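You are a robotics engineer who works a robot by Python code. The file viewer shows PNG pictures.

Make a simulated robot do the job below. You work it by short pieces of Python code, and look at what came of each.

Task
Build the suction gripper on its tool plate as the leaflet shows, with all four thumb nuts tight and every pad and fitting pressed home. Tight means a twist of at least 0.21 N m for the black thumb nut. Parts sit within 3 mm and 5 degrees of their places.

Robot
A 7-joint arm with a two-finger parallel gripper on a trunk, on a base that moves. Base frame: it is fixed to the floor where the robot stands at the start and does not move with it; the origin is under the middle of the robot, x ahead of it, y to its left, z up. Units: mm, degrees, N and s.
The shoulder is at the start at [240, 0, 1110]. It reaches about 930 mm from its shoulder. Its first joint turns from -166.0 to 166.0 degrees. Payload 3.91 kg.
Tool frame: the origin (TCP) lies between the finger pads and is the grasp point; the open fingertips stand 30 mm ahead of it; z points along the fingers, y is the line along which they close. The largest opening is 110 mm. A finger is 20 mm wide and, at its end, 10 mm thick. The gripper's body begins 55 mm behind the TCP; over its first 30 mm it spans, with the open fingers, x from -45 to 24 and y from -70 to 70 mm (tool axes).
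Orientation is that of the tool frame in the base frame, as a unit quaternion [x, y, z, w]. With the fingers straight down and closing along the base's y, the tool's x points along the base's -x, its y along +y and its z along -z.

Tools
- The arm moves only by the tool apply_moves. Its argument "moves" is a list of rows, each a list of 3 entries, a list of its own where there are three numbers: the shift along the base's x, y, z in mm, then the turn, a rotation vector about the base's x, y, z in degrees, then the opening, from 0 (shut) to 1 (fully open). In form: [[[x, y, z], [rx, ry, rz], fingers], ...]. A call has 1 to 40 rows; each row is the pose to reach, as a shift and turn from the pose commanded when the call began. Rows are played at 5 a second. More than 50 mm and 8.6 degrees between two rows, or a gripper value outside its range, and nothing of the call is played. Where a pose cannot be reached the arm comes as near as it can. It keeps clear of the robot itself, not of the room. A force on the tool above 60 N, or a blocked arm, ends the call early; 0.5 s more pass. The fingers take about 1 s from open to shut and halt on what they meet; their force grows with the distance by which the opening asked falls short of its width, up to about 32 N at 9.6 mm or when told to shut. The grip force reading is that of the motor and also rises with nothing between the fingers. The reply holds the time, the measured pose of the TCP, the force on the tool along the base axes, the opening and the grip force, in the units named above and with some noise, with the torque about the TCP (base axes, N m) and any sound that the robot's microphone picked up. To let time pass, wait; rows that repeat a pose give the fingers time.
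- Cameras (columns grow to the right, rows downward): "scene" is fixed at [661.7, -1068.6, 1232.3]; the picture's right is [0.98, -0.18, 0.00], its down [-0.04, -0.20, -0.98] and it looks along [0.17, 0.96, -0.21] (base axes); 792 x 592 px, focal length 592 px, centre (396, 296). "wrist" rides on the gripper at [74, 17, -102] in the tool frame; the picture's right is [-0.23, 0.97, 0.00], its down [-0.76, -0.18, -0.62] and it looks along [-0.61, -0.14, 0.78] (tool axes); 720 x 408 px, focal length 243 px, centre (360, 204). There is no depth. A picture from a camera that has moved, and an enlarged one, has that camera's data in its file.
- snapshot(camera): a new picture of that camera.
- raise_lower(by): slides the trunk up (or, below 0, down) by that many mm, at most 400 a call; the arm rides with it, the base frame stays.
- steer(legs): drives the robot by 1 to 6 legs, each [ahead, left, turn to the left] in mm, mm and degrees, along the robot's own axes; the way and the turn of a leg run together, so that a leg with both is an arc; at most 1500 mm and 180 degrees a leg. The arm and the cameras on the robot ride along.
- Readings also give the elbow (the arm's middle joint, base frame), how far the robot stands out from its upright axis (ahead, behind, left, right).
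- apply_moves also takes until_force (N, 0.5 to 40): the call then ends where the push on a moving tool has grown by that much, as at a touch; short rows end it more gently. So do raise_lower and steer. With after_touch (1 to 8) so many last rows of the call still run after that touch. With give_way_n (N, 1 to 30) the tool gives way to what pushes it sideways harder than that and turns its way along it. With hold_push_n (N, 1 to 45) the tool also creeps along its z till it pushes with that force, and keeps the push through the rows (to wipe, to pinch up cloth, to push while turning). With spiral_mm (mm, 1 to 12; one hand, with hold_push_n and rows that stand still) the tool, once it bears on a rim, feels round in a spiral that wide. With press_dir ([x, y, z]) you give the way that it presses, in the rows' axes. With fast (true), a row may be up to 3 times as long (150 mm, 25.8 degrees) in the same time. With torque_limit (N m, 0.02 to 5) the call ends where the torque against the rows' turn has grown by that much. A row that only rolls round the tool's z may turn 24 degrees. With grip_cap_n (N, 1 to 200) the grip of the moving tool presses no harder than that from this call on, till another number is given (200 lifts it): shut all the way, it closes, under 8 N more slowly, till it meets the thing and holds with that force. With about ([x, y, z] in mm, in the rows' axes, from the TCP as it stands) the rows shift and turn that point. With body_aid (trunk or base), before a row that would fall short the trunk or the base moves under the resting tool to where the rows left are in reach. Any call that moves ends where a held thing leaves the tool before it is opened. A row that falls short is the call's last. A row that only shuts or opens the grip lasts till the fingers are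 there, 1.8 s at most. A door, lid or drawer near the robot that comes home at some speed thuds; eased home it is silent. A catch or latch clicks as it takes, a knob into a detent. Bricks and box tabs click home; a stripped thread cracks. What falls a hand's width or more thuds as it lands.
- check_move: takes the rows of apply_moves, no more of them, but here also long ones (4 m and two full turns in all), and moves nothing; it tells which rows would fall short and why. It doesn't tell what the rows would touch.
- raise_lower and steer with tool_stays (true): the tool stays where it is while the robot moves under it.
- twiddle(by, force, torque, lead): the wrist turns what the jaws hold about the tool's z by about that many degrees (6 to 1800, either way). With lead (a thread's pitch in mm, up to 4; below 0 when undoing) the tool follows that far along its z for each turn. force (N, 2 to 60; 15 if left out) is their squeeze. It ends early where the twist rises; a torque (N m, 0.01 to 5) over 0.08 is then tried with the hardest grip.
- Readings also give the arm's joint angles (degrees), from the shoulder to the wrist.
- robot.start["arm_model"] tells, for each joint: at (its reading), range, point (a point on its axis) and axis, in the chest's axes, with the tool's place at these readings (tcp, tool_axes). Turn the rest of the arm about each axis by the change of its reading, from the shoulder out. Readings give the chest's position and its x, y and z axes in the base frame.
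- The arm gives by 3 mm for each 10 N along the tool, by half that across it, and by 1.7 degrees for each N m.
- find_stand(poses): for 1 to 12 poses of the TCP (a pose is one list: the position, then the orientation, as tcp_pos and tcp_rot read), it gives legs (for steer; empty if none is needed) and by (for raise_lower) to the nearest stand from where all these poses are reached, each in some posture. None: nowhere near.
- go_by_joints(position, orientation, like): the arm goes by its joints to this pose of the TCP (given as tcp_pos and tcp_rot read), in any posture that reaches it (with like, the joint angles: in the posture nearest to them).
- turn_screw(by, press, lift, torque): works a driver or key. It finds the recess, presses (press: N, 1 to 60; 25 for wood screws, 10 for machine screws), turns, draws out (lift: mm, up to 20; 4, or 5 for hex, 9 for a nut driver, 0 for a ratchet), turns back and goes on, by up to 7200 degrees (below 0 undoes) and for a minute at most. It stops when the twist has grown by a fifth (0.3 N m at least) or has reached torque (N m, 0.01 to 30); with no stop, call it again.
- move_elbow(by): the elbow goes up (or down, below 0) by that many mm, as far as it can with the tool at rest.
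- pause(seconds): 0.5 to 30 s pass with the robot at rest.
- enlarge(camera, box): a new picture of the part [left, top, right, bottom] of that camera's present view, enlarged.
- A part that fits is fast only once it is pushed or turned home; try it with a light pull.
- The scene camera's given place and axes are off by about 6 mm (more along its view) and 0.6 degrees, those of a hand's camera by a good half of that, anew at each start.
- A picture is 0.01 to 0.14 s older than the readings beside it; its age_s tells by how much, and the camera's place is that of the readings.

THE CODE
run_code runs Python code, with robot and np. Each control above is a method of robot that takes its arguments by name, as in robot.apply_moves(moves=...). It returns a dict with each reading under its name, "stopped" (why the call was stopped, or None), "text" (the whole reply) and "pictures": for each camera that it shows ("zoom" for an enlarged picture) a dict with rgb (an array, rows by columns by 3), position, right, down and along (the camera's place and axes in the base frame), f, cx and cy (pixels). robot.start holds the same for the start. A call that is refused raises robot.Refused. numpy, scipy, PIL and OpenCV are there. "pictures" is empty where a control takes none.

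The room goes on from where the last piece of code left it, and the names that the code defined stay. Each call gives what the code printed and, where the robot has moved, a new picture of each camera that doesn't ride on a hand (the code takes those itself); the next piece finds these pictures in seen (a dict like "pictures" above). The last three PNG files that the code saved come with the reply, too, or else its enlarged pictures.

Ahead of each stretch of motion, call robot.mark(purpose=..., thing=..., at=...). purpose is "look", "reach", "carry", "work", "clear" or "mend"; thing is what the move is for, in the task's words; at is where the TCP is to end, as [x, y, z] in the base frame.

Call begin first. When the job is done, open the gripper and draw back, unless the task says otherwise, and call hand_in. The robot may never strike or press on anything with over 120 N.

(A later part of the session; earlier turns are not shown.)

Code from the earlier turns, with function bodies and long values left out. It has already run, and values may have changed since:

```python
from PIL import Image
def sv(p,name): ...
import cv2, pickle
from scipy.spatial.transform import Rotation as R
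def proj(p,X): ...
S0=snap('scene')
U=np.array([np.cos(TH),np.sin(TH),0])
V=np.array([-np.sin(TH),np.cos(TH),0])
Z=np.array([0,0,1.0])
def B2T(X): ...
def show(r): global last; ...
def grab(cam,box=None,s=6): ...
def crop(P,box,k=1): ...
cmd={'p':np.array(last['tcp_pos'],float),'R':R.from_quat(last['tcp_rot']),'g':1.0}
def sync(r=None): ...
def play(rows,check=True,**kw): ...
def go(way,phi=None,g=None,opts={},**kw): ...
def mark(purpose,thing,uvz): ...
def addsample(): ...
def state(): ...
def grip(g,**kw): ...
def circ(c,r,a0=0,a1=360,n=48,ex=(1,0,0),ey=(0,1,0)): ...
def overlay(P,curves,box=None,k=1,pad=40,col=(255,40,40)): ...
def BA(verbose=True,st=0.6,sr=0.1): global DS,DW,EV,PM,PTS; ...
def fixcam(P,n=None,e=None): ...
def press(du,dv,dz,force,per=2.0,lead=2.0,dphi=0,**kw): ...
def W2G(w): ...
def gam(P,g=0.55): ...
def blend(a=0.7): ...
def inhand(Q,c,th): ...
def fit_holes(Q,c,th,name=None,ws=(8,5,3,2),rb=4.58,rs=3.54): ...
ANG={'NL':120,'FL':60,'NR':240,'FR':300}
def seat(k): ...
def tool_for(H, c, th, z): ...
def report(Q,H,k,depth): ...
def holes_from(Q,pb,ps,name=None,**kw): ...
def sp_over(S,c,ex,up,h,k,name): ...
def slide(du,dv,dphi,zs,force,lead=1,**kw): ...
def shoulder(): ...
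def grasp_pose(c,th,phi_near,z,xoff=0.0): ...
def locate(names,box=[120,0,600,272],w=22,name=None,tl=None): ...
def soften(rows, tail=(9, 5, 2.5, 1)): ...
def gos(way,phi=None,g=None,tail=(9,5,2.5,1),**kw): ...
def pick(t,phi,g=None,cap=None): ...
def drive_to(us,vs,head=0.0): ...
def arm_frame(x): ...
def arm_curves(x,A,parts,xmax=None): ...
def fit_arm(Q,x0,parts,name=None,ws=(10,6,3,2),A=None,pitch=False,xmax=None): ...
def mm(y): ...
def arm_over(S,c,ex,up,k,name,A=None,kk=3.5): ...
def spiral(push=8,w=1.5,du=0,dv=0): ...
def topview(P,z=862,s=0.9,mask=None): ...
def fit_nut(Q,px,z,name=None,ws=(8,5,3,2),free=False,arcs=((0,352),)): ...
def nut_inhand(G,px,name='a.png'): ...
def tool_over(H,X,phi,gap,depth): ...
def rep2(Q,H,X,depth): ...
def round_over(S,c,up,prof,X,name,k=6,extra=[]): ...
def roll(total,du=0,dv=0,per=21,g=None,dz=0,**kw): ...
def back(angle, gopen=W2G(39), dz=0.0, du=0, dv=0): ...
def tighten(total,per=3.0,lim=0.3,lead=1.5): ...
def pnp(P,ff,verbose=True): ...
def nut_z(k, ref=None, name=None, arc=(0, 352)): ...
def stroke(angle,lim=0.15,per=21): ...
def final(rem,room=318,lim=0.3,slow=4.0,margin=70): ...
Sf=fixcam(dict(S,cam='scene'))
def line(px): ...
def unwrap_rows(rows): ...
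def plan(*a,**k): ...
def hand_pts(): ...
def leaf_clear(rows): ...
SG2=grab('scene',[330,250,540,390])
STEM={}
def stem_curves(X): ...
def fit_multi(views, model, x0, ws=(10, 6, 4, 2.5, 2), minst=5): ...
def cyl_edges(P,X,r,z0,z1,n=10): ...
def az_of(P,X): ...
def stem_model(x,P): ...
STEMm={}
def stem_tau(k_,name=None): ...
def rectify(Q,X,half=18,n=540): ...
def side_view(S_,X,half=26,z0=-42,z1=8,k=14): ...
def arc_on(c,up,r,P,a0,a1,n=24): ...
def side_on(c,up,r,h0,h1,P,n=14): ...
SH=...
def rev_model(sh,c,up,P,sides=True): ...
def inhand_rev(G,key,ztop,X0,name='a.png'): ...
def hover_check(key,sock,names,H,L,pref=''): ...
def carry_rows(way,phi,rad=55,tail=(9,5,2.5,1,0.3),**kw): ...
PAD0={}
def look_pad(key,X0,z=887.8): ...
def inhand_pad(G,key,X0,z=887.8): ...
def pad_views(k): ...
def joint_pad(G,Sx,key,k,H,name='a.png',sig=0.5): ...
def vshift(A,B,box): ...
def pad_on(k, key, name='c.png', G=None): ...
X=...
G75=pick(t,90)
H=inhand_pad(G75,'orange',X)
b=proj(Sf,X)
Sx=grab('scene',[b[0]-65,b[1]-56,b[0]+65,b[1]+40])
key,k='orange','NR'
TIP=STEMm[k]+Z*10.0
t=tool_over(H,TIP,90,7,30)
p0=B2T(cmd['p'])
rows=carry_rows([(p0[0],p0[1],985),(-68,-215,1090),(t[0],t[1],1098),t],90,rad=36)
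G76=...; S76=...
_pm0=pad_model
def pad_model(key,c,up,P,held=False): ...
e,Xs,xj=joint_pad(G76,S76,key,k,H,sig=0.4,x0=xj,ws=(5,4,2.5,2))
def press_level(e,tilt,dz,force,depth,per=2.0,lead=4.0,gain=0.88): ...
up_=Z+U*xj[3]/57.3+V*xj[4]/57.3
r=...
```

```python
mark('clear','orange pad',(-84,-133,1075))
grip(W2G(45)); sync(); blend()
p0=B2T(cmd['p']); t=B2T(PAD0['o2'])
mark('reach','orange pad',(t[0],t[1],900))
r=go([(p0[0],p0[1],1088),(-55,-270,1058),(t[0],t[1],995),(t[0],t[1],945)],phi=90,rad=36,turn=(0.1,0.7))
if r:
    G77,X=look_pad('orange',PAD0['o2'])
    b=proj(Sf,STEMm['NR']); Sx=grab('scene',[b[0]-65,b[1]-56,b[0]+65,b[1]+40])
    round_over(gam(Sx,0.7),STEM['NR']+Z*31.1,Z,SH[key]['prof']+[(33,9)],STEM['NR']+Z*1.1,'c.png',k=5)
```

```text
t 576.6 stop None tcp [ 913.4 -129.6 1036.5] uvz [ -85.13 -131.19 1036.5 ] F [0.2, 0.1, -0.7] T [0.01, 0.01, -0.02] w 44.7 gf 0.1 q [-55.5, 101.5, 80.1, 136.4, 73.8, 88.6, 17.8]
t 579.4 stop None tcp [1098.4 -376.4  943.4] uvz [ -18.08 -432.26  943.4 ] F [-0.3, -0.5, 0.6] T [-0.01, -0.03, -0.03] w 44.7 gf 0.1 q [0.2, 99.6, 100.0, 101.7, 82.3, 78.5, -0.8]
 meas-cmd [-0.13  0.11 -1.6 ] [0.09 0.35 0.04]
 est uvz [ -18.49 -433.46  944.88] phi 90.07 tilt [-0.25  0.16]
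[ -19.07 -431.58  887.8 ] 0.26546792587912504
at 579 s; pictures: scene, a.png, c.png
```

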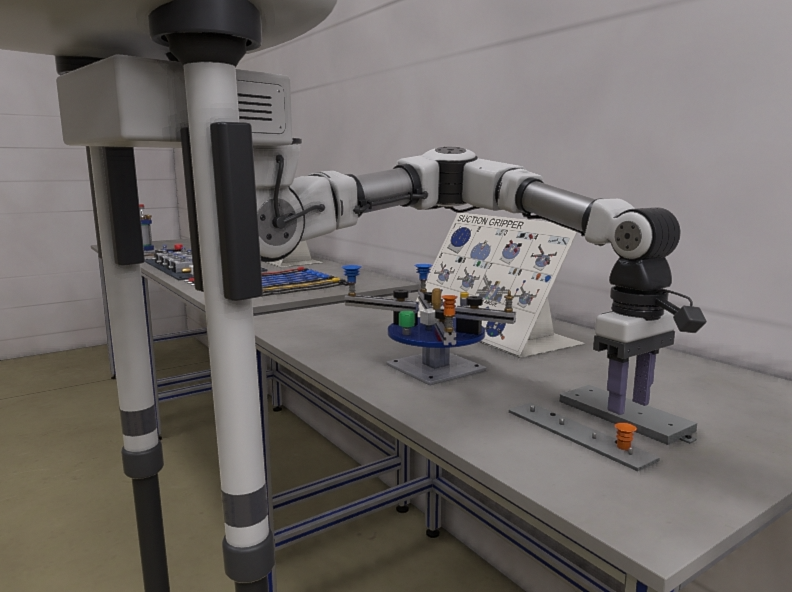

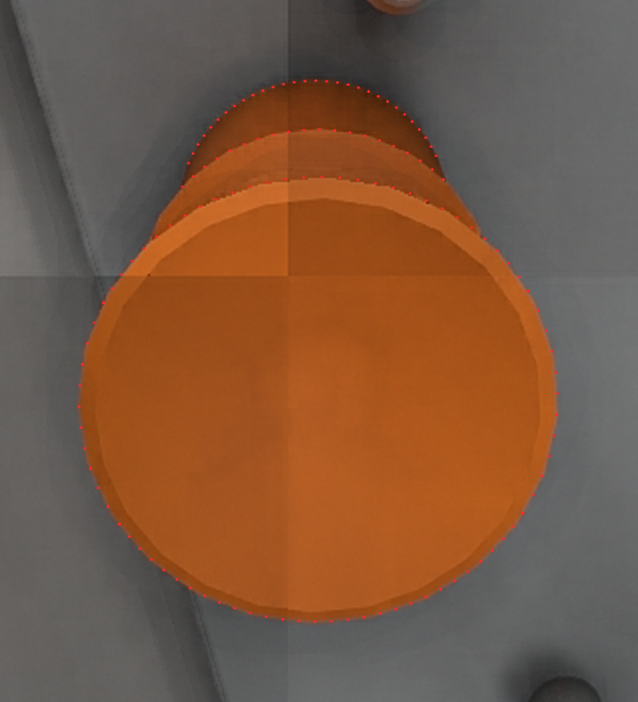

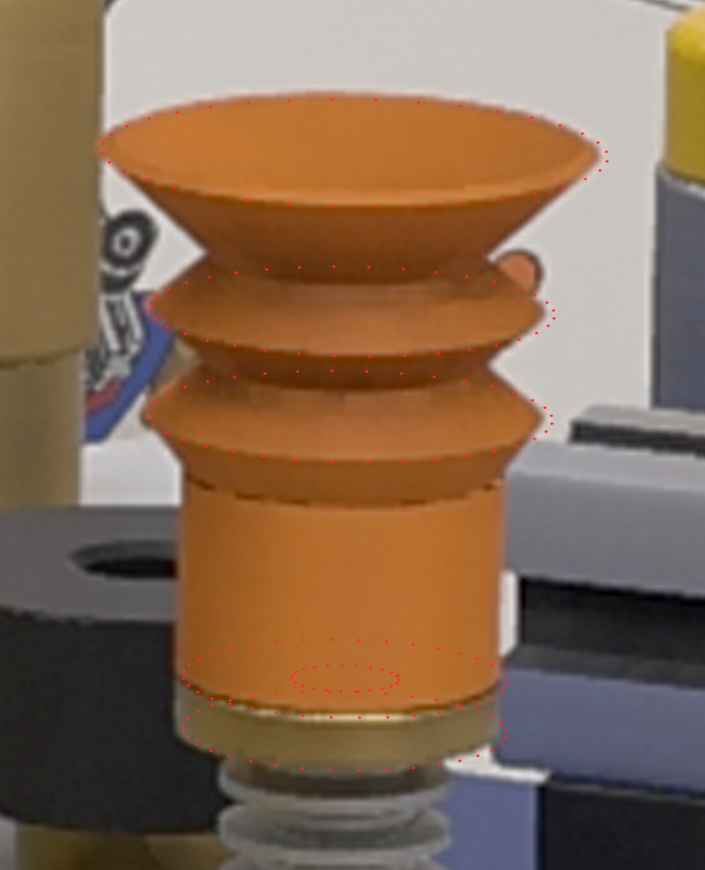

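```python
t=(B2T(X)*0.7+B2T(PAD0['o2'])*0.3); t[2]=900.0
G78=pick(t,90); sv(crop(G78,[0,0,1440,1224],0.6),'b.png'); H=inhand_pad(G78,'orange',X)
```

```text
4 rows
t 580.4 stop None tcp [1099.3 -376.1  898.9] uvz [ -17.14 -432.35  898.9 ] F [0.4, 0.5, -0.1] T [-0.01, -0.04, -0.01] w 44.7 gf 0.0 q [0.9, 96.3, 104.0, 101.3, 86.3, 75.2, -1.6]
 meas-cmd [ 1.68  0.18 -1.1 ] [0.12 0.19 0.1 ]
t 581.6 stop None tcp [1099.3 -376.1  899.1] uvz [ -17.14 -432.35  899.1 ] F [-0.8, 0.3, 1.2] T [0.03, 0.0, 0.01] w 26.0 gf 31.9 q [0.9, 96.3, 103.9, 101.3, 86.3, 75.2, -1.6]
 est uvz [ -19.1  -432.95  900.13] phi 90.10 tilt [-0.12  0.1 ]
in hand [-0.61  0.   11.82] 0.5785516440974774
at 582 s; pictures: scene, b.png, a.png
```

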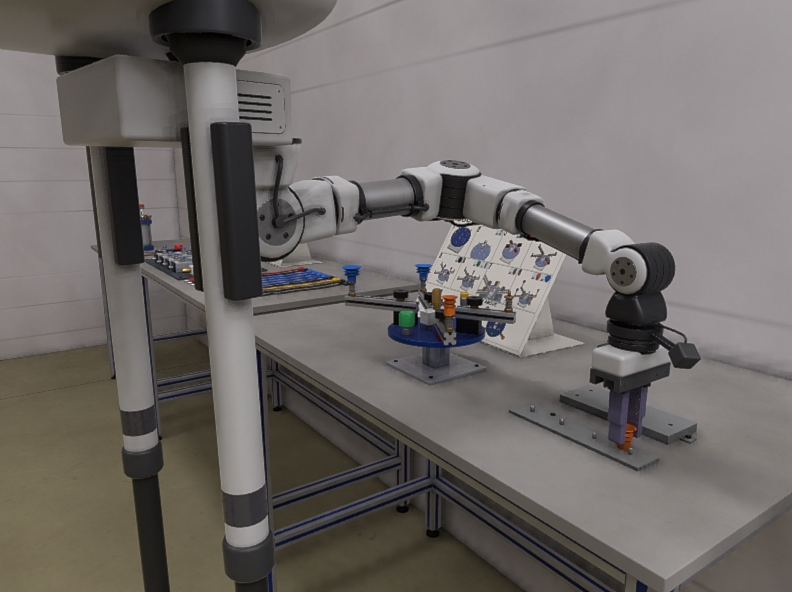

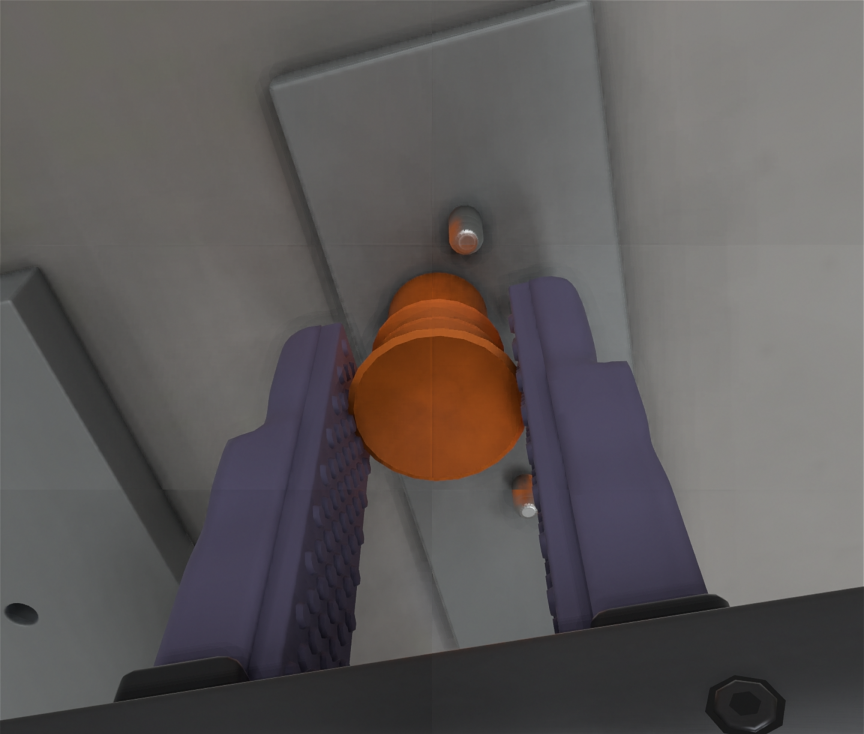

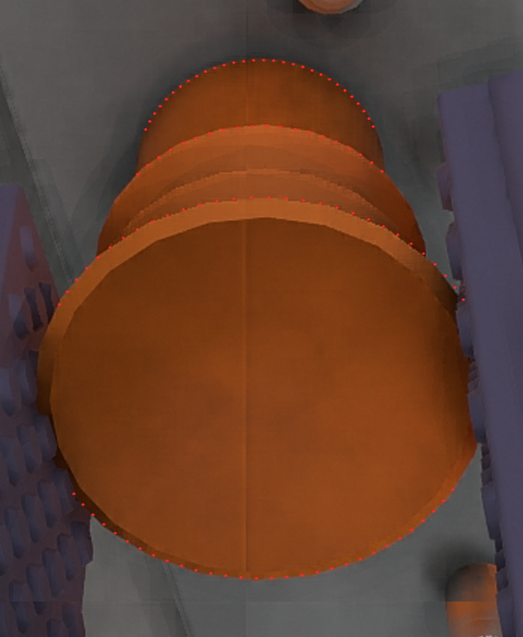

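```python
key,k='orange','FR'; TIP=STEMm[k]+Z*10.0
t=tool_over(H,TIP,90,7,30); print(t); p0=B2T(cmd['p'])
mark('carry','orange pad',(t[0],t[1],t[2]-17))
rows=carry_rows([(p0[0],p0[1],985),(35,-215,1102),(t[0],t[1],1110),t],90,rad=36)
r=play(rows)
if r:
    G79,S79=pad_views(k); e,Xs,xj=joint_pad(G79,S79,key,k,H,sig=0.4)
```

```text
[  54.85 -132.53 1067.28]
19 [[-19, -432, 904], [-19, -432, 913], [-19, -432, 948], [-16, -421, 985], [-9, -391, 1007], [0, -358, 1025], [8, -324, 1043], [16, -291, 1061], [24, -258, 1079], [33, -224, 1095], [42, -188, 1104], [51, -150, 1106], [55, -133, 1089], [55, -133, 1076], [55, -133, 1072], [55, -133, 1070], [55, -133, 1068], [55, -133, 1068], [55, -133, 1067]]
t 585.7 stop None tcp [1041.5  -73.9 1066.7] uvz [  54.54 -133.14 1066.7 ] F [0.2, -0.3, -0.2] T [-0.01, 0.03, 0.0] w 26.0 gf 32.1 q [-43.4, 104.7, 84.0, 109.6, 74.0, 90.7, 32.2]
 meas-cmd [-0.03 -0.68 -0.58] [0.06 0.1  0.04]
pad tilt [0.24 0.27] stem [  54.5  -132.19 1008.31] cam [0.42 0.28 0.15] | need du,dv [-0.69  0.51] gap to tip 6.2 | med 0.23 tool [  55.36 -133.02 1065.91]
at 586 s; pictures: scene, b.png, c.png, a.png
```

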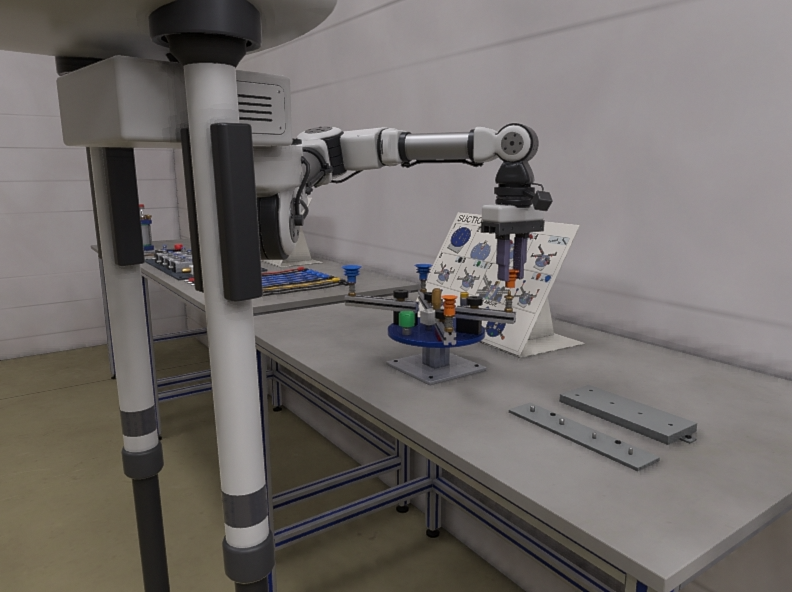

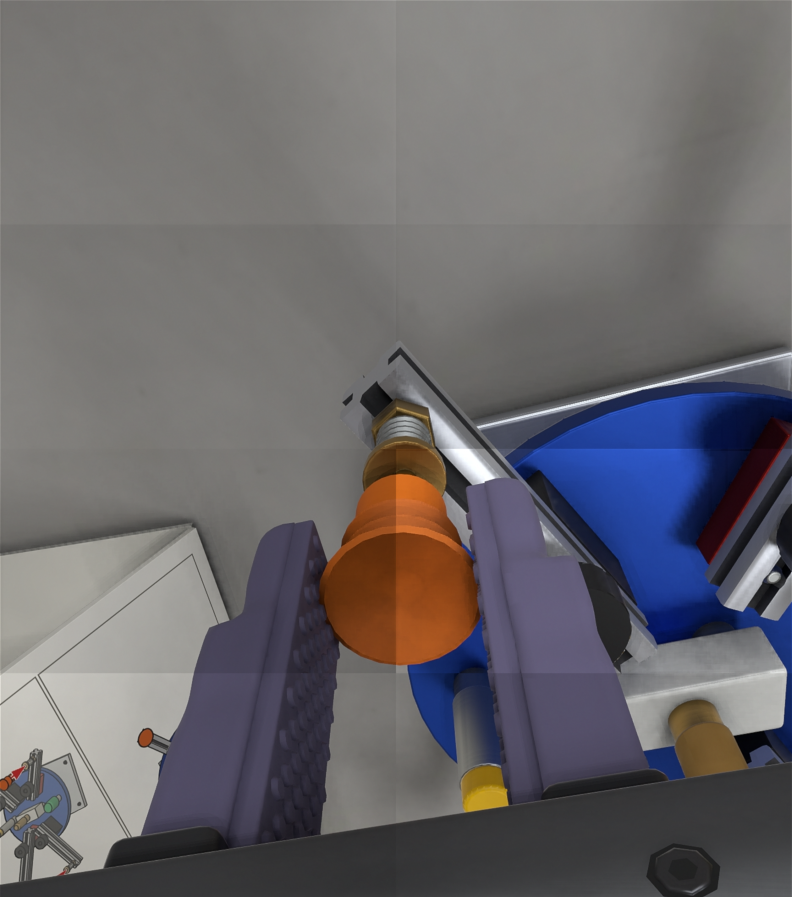

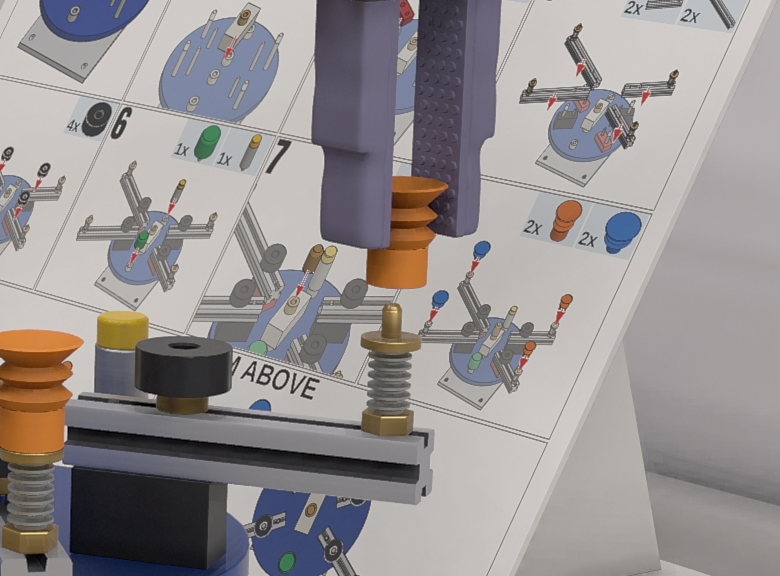

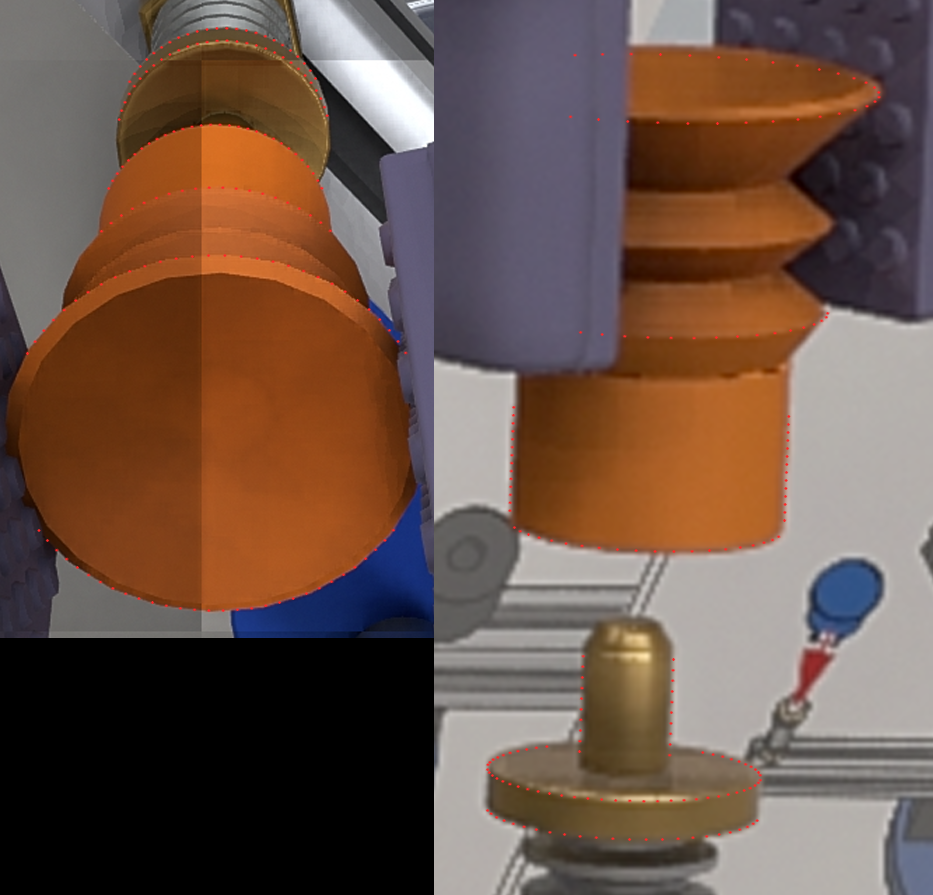

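```python
mark('work','orange pad',(54.7,-132.5,1050))
r=press(e[0]*0.9,e[1]*0.9,-27,16,per=2.0,lead=3.0); print(r.get('heard')); state()
b=proj(Sf,STEMm[k]); Sx=grab('scene',[b[0]-65,b[1]-56,b[0]+65,b[1]+40])
round_over(gam(Sx,0.7),STEM[k]+Z*31.1,Z,SH[key]['prof']+[(33,9)],STEM[k]+Z*1.1,'c.png',k=5)
```

```text
t 589.0 stop stopped in row 14: the force on the tool changed by as much as was asked; the commanded pose now lies on the row's line, as far along as the tool got tcp [1041.9  -73.5 1050.1] uvz [  55.07 -132.94 1050.1 ] F [-2.8, 1.3, 2.7] T [0.04, 0.07, 0.01] w 26.0 gf 31.6 q [-43.4, 103.7, 85.6, 110.4, 75.7, 89.5, 31.8]

heard snap

snap
 est uvz [  54.87 -132.95 1050.37] phi 90.09 tilt [-0.06  0.17]
at 589 s; pictures: scene, c.png
```

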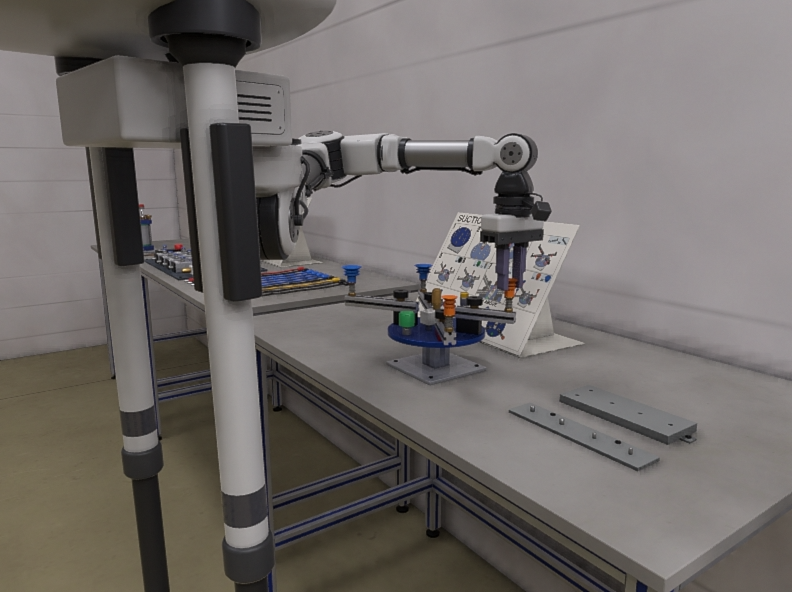

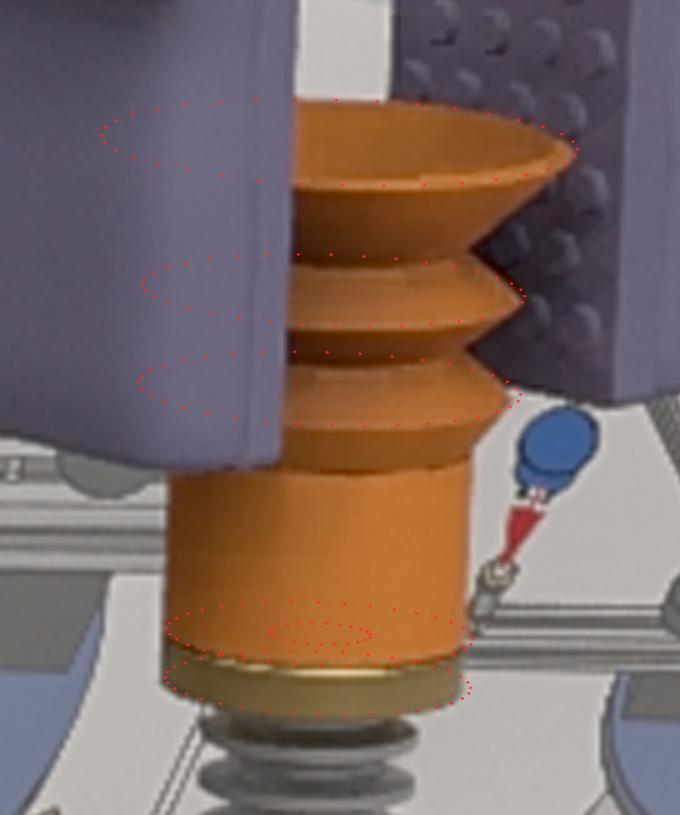

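```python
mark('clear','suction gripper',(0,-120,1200))
grip(W2G(48)); sync(); blend()
p0=B2T(cmd['p'])
r=go([(p0[0],p0[1],1120),(0,-120,1200)],phi=90,g=1.0,gr=(0.25,1),rad=40)
addsample()
G80=grab('wrist',[120,0,600,272]); sv(crop(G80,[0,0,2880,1632],0.52),'a.png')
SG5=grab('scene',[330,250,540,390]); sv(gam(SG5,0.8),'b.png')
LF=grab('scene',[410,205,590,360]); sv(gam(LF,0.9),'c.png')
for nm,box in (('FL nut',(572,246,612,312)),('NL nut',(390,232,462,300)),('FR nut',(826,272,910,345)),('NR nut',(636,348,672,420))):
    print(nm,vshift(SG2,SG5,box),'px up (3 px/mm)')
```

```text
t 590.1 stop None tcp [1041.8  -73.  1050.3] uvz [  55.19 -132.44 1050.3 ] F [-0.5, 0.1, 1.0] T [0.04, 0.0, 0.0] w 48.0 gf 0.2 q [-43.4, 103.7, 85.6, 110.4, 75.7, 89.4, 31.8]
t 591.7 stop None tcp [ 986.6  -82.6 1198.9] uvz [   0.93 -118.48 1198.9 ] F [0.2, 0.1, -0.6] T [-0.01, -0.01, 0.05] w 110.0 gf 0.1 q [-50.3, 113.4, 67.7, 110.0, 59.8, 100.9, 32.0]
 meas-cmd [ 0.22  1.76 -1.1 ] [-0.    0.    0.04]
FL nut [ 0.88 -0.02] px up (3 px/mm)
NL nut [0.99 0.  ] px up (3 px/mm)
FR nut [0.98 0.  ] px up (3 px/mm)
NR nut [0.99 0.04] px up (3 px/mm)
at 592 s; pictures: scene, a.png, b.png, c.png
```

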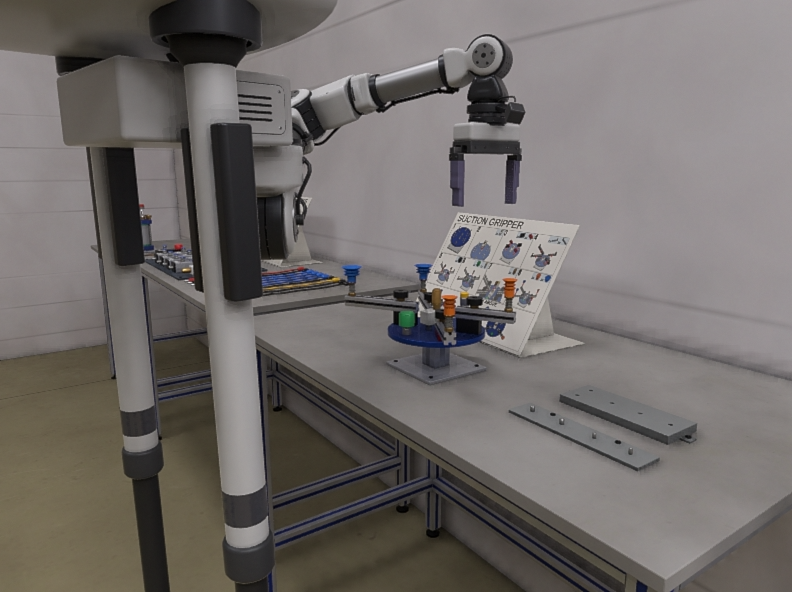

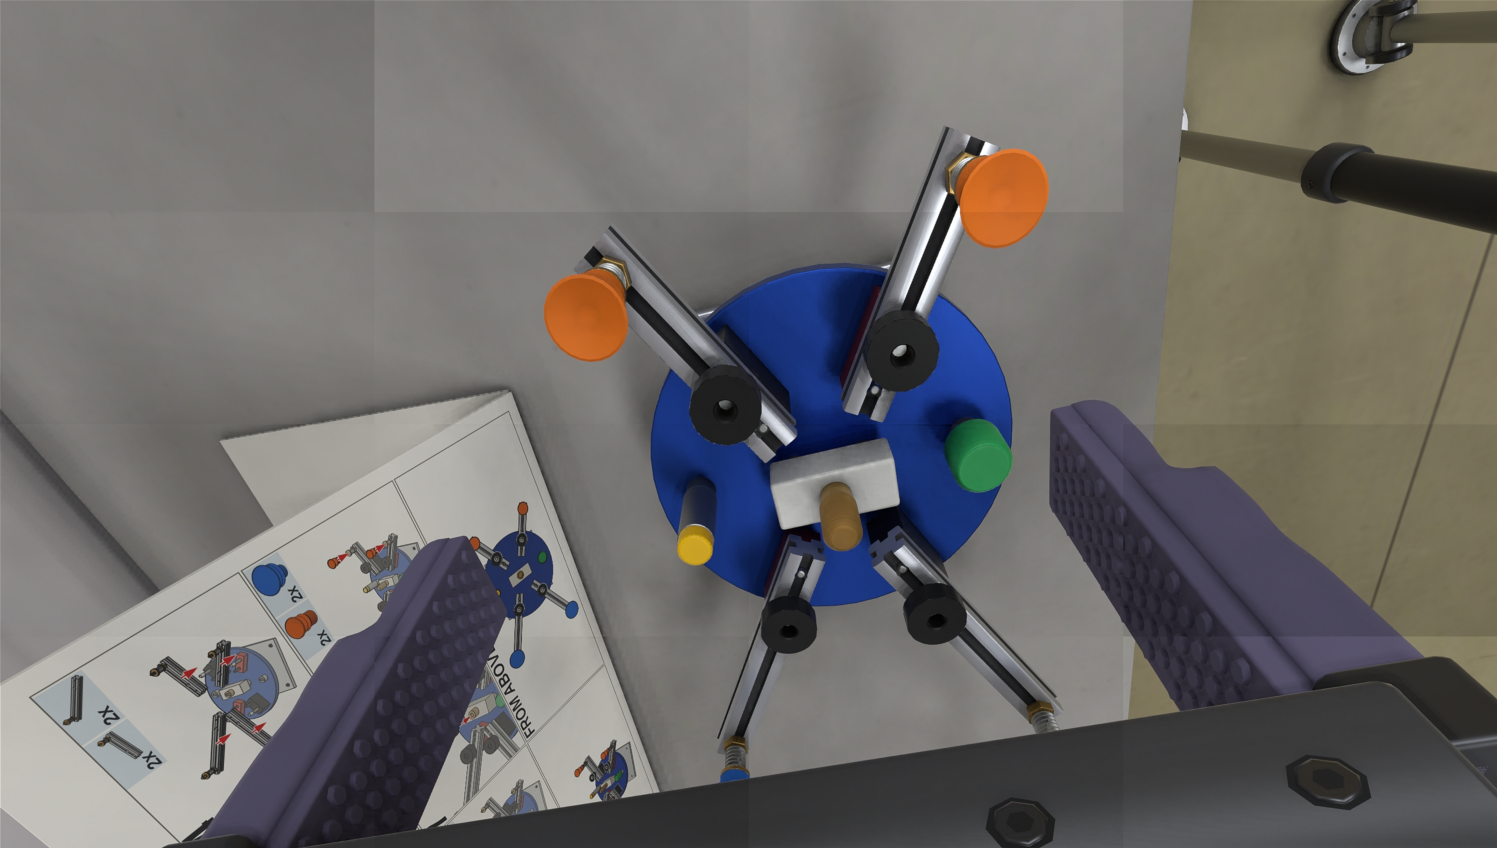

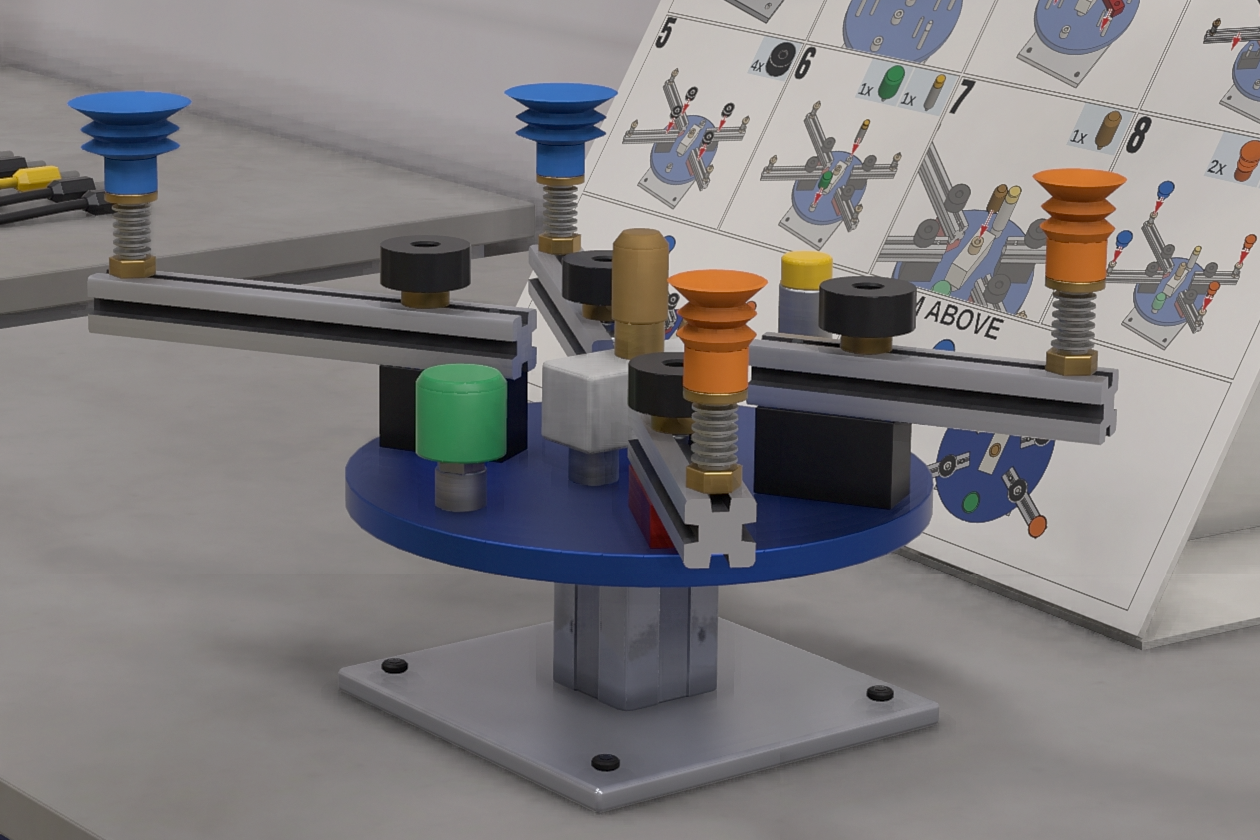

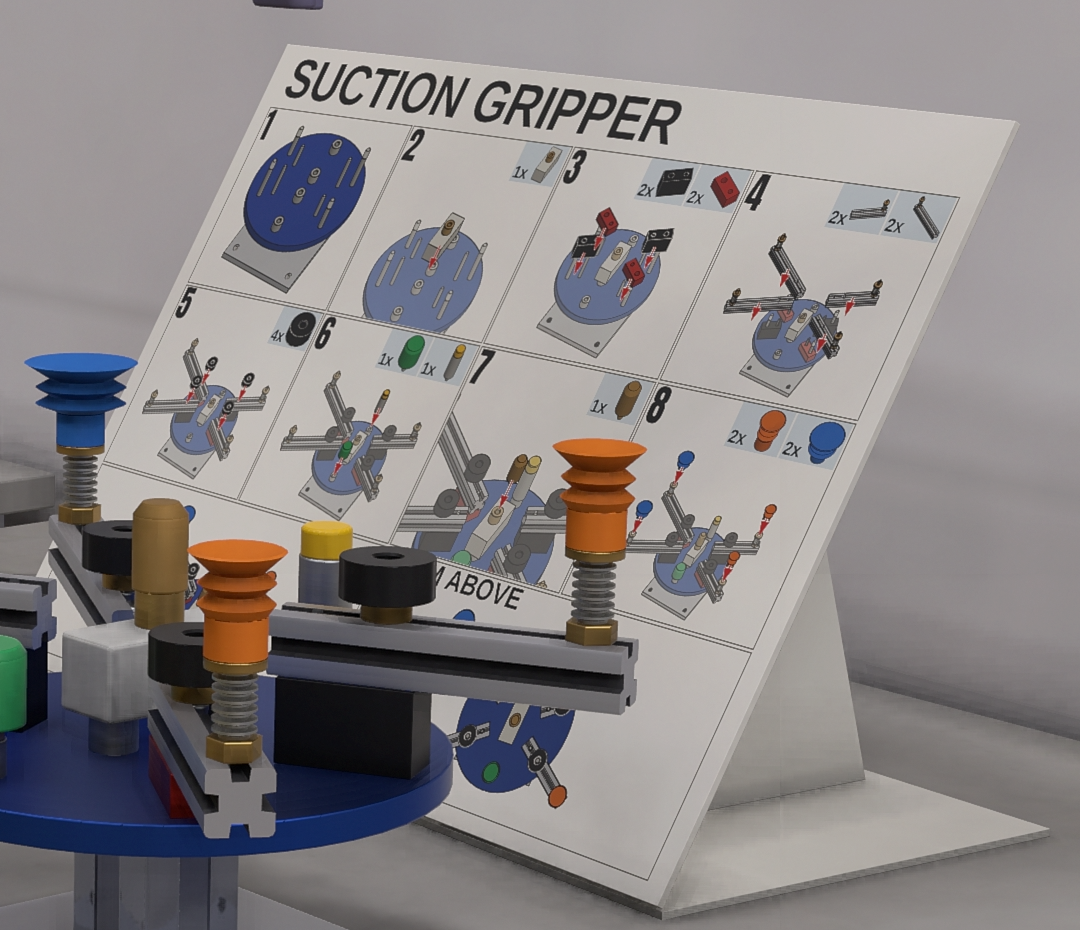

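```python
S5_=gam(fixcam(SG5),0.8); cur=[]
for k_,ky in (('NL','blue'),('FL','blue'),('NR','orange'),('FR','orange')):
    cur+=[circ(STEM[k_]+Z*(31.15-h),r_,0,350,30) for h,r_ in (SH[ky]['prof'][0],SH[ky]['prof'][2],(33,9))]
    m=lambda y,P: [arc_on(STEM[k_]+tv_*y[0]+Z*(31.15+y[1]-0.3),Z,SH[ky]['R'],P,0,352,50)]+side_on(STEM[k_]+tv_*y[0]+Z*(1.15+y[1]),Z,8.95,-8,2.5,P,16)
    a_=np.radians(ANG[k_]+0.62); tv_=-U*np.sin(a_)+V*np.cos(a_)
    x,q=fit_multi([(S5_,0.5)],m,[0,0]); print(k_,'pad off its place: sideways %.2f, up %.2f'%tuple(x),round(q,2))
cur+=[circ(PTS['sG']+Z*30,11.7,0,350,30),circ(PTS['sY']+Z*50,7.3,0,350,24),circ(PTS['sB']+Z*28,5.7,0,350,24)]
Image.fromarray(overlay(S5_,cur,k=1.3,pad=30)).save('a.png')
Sn=robot.snapshot(camera='scene')['pictures']['scene']
A_=np.asarray(S0['rgb']).astype(np.uint8); B_=np.asarray(Sn['rgb']).astype(np.uint8)
Image.fromarray(cv2.addWeighted(A_,0.5,B_,0.5,0)[190:490,230:730]).resize((1500,900),Image.LANCZOS).save('b.png')
```

```text
NL pad off its place: sideways -1.45, up 0.45 0.23
FL pad off its place: sideways 1.00, up 0.36 0.28
NR pad off its place: sideways -0.46, up 0.36 0.25
FR pad off its place: sideways -1.68, up 0.36 0.29
at 592 s; pictures: a.png, b.png
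```

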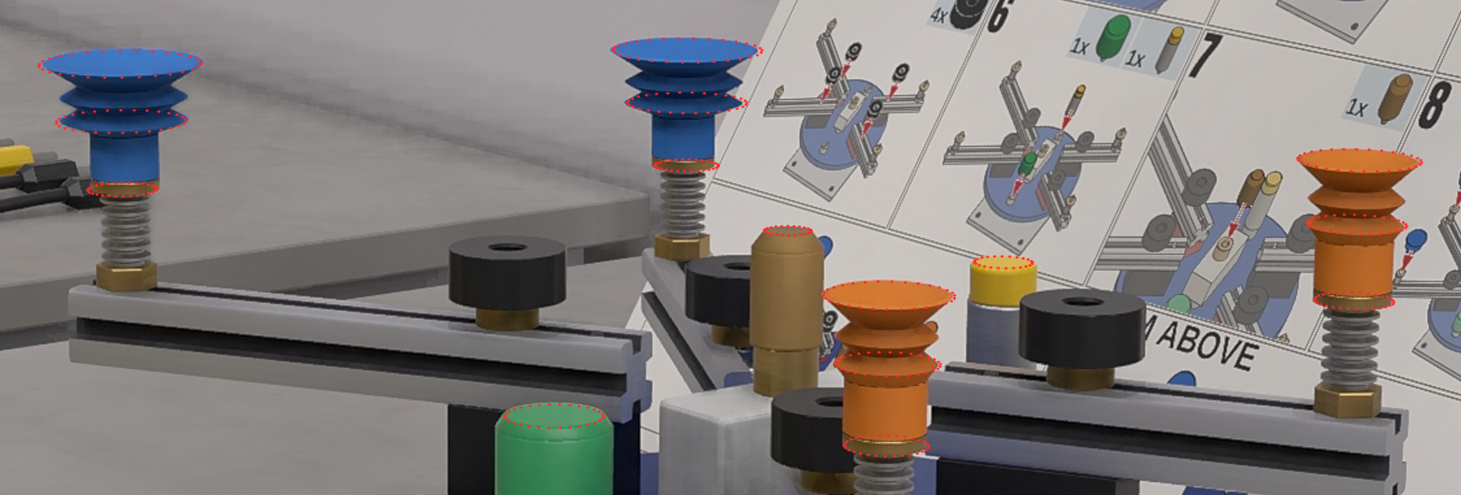

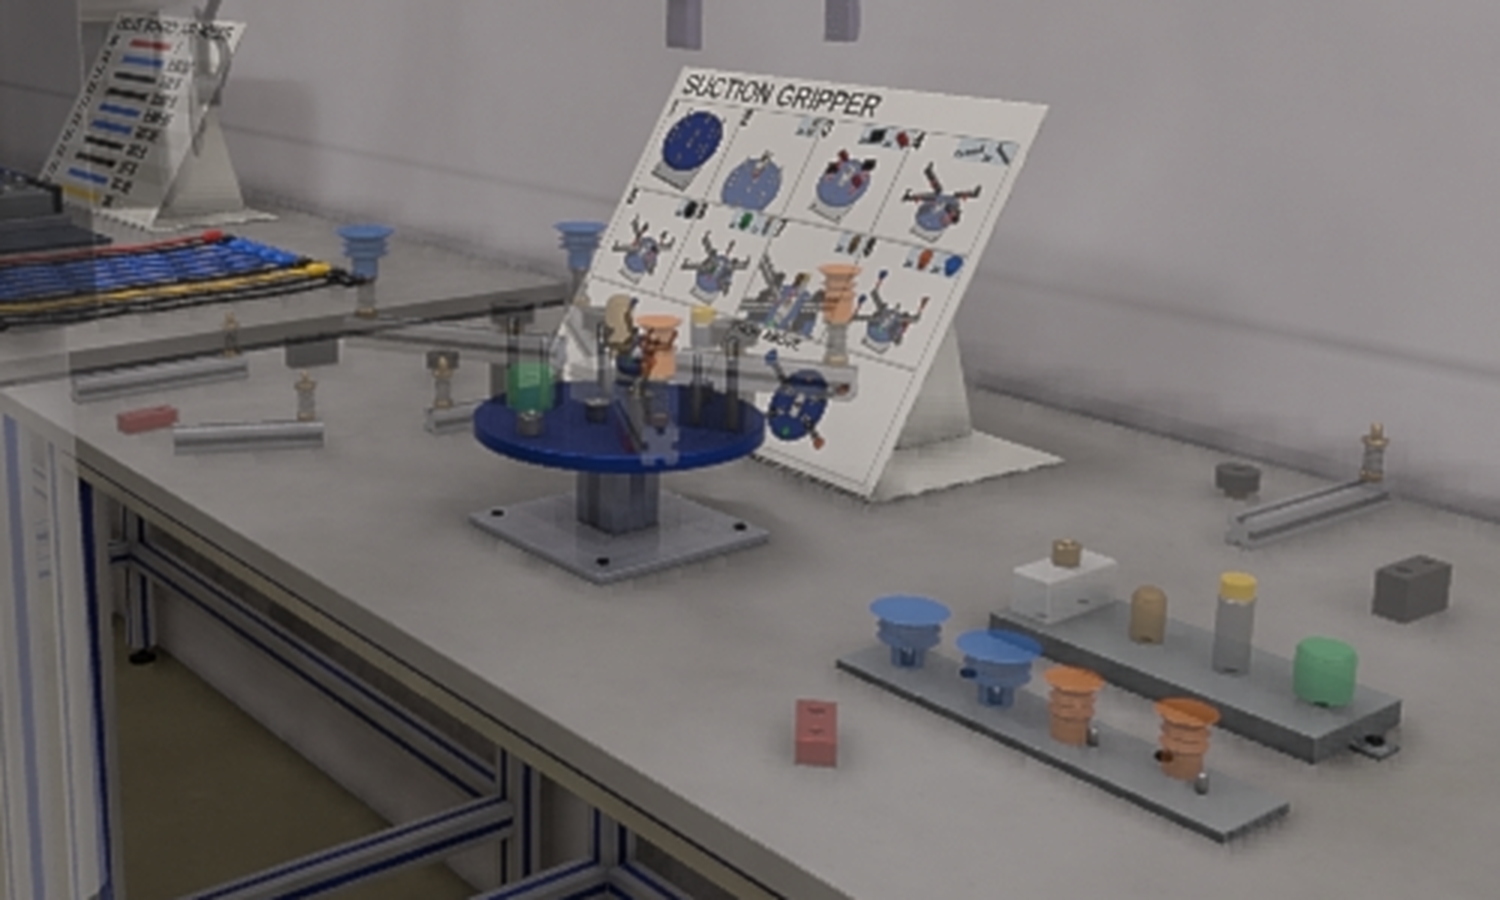

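Request:
hand_in()

```text
Handed in.
```

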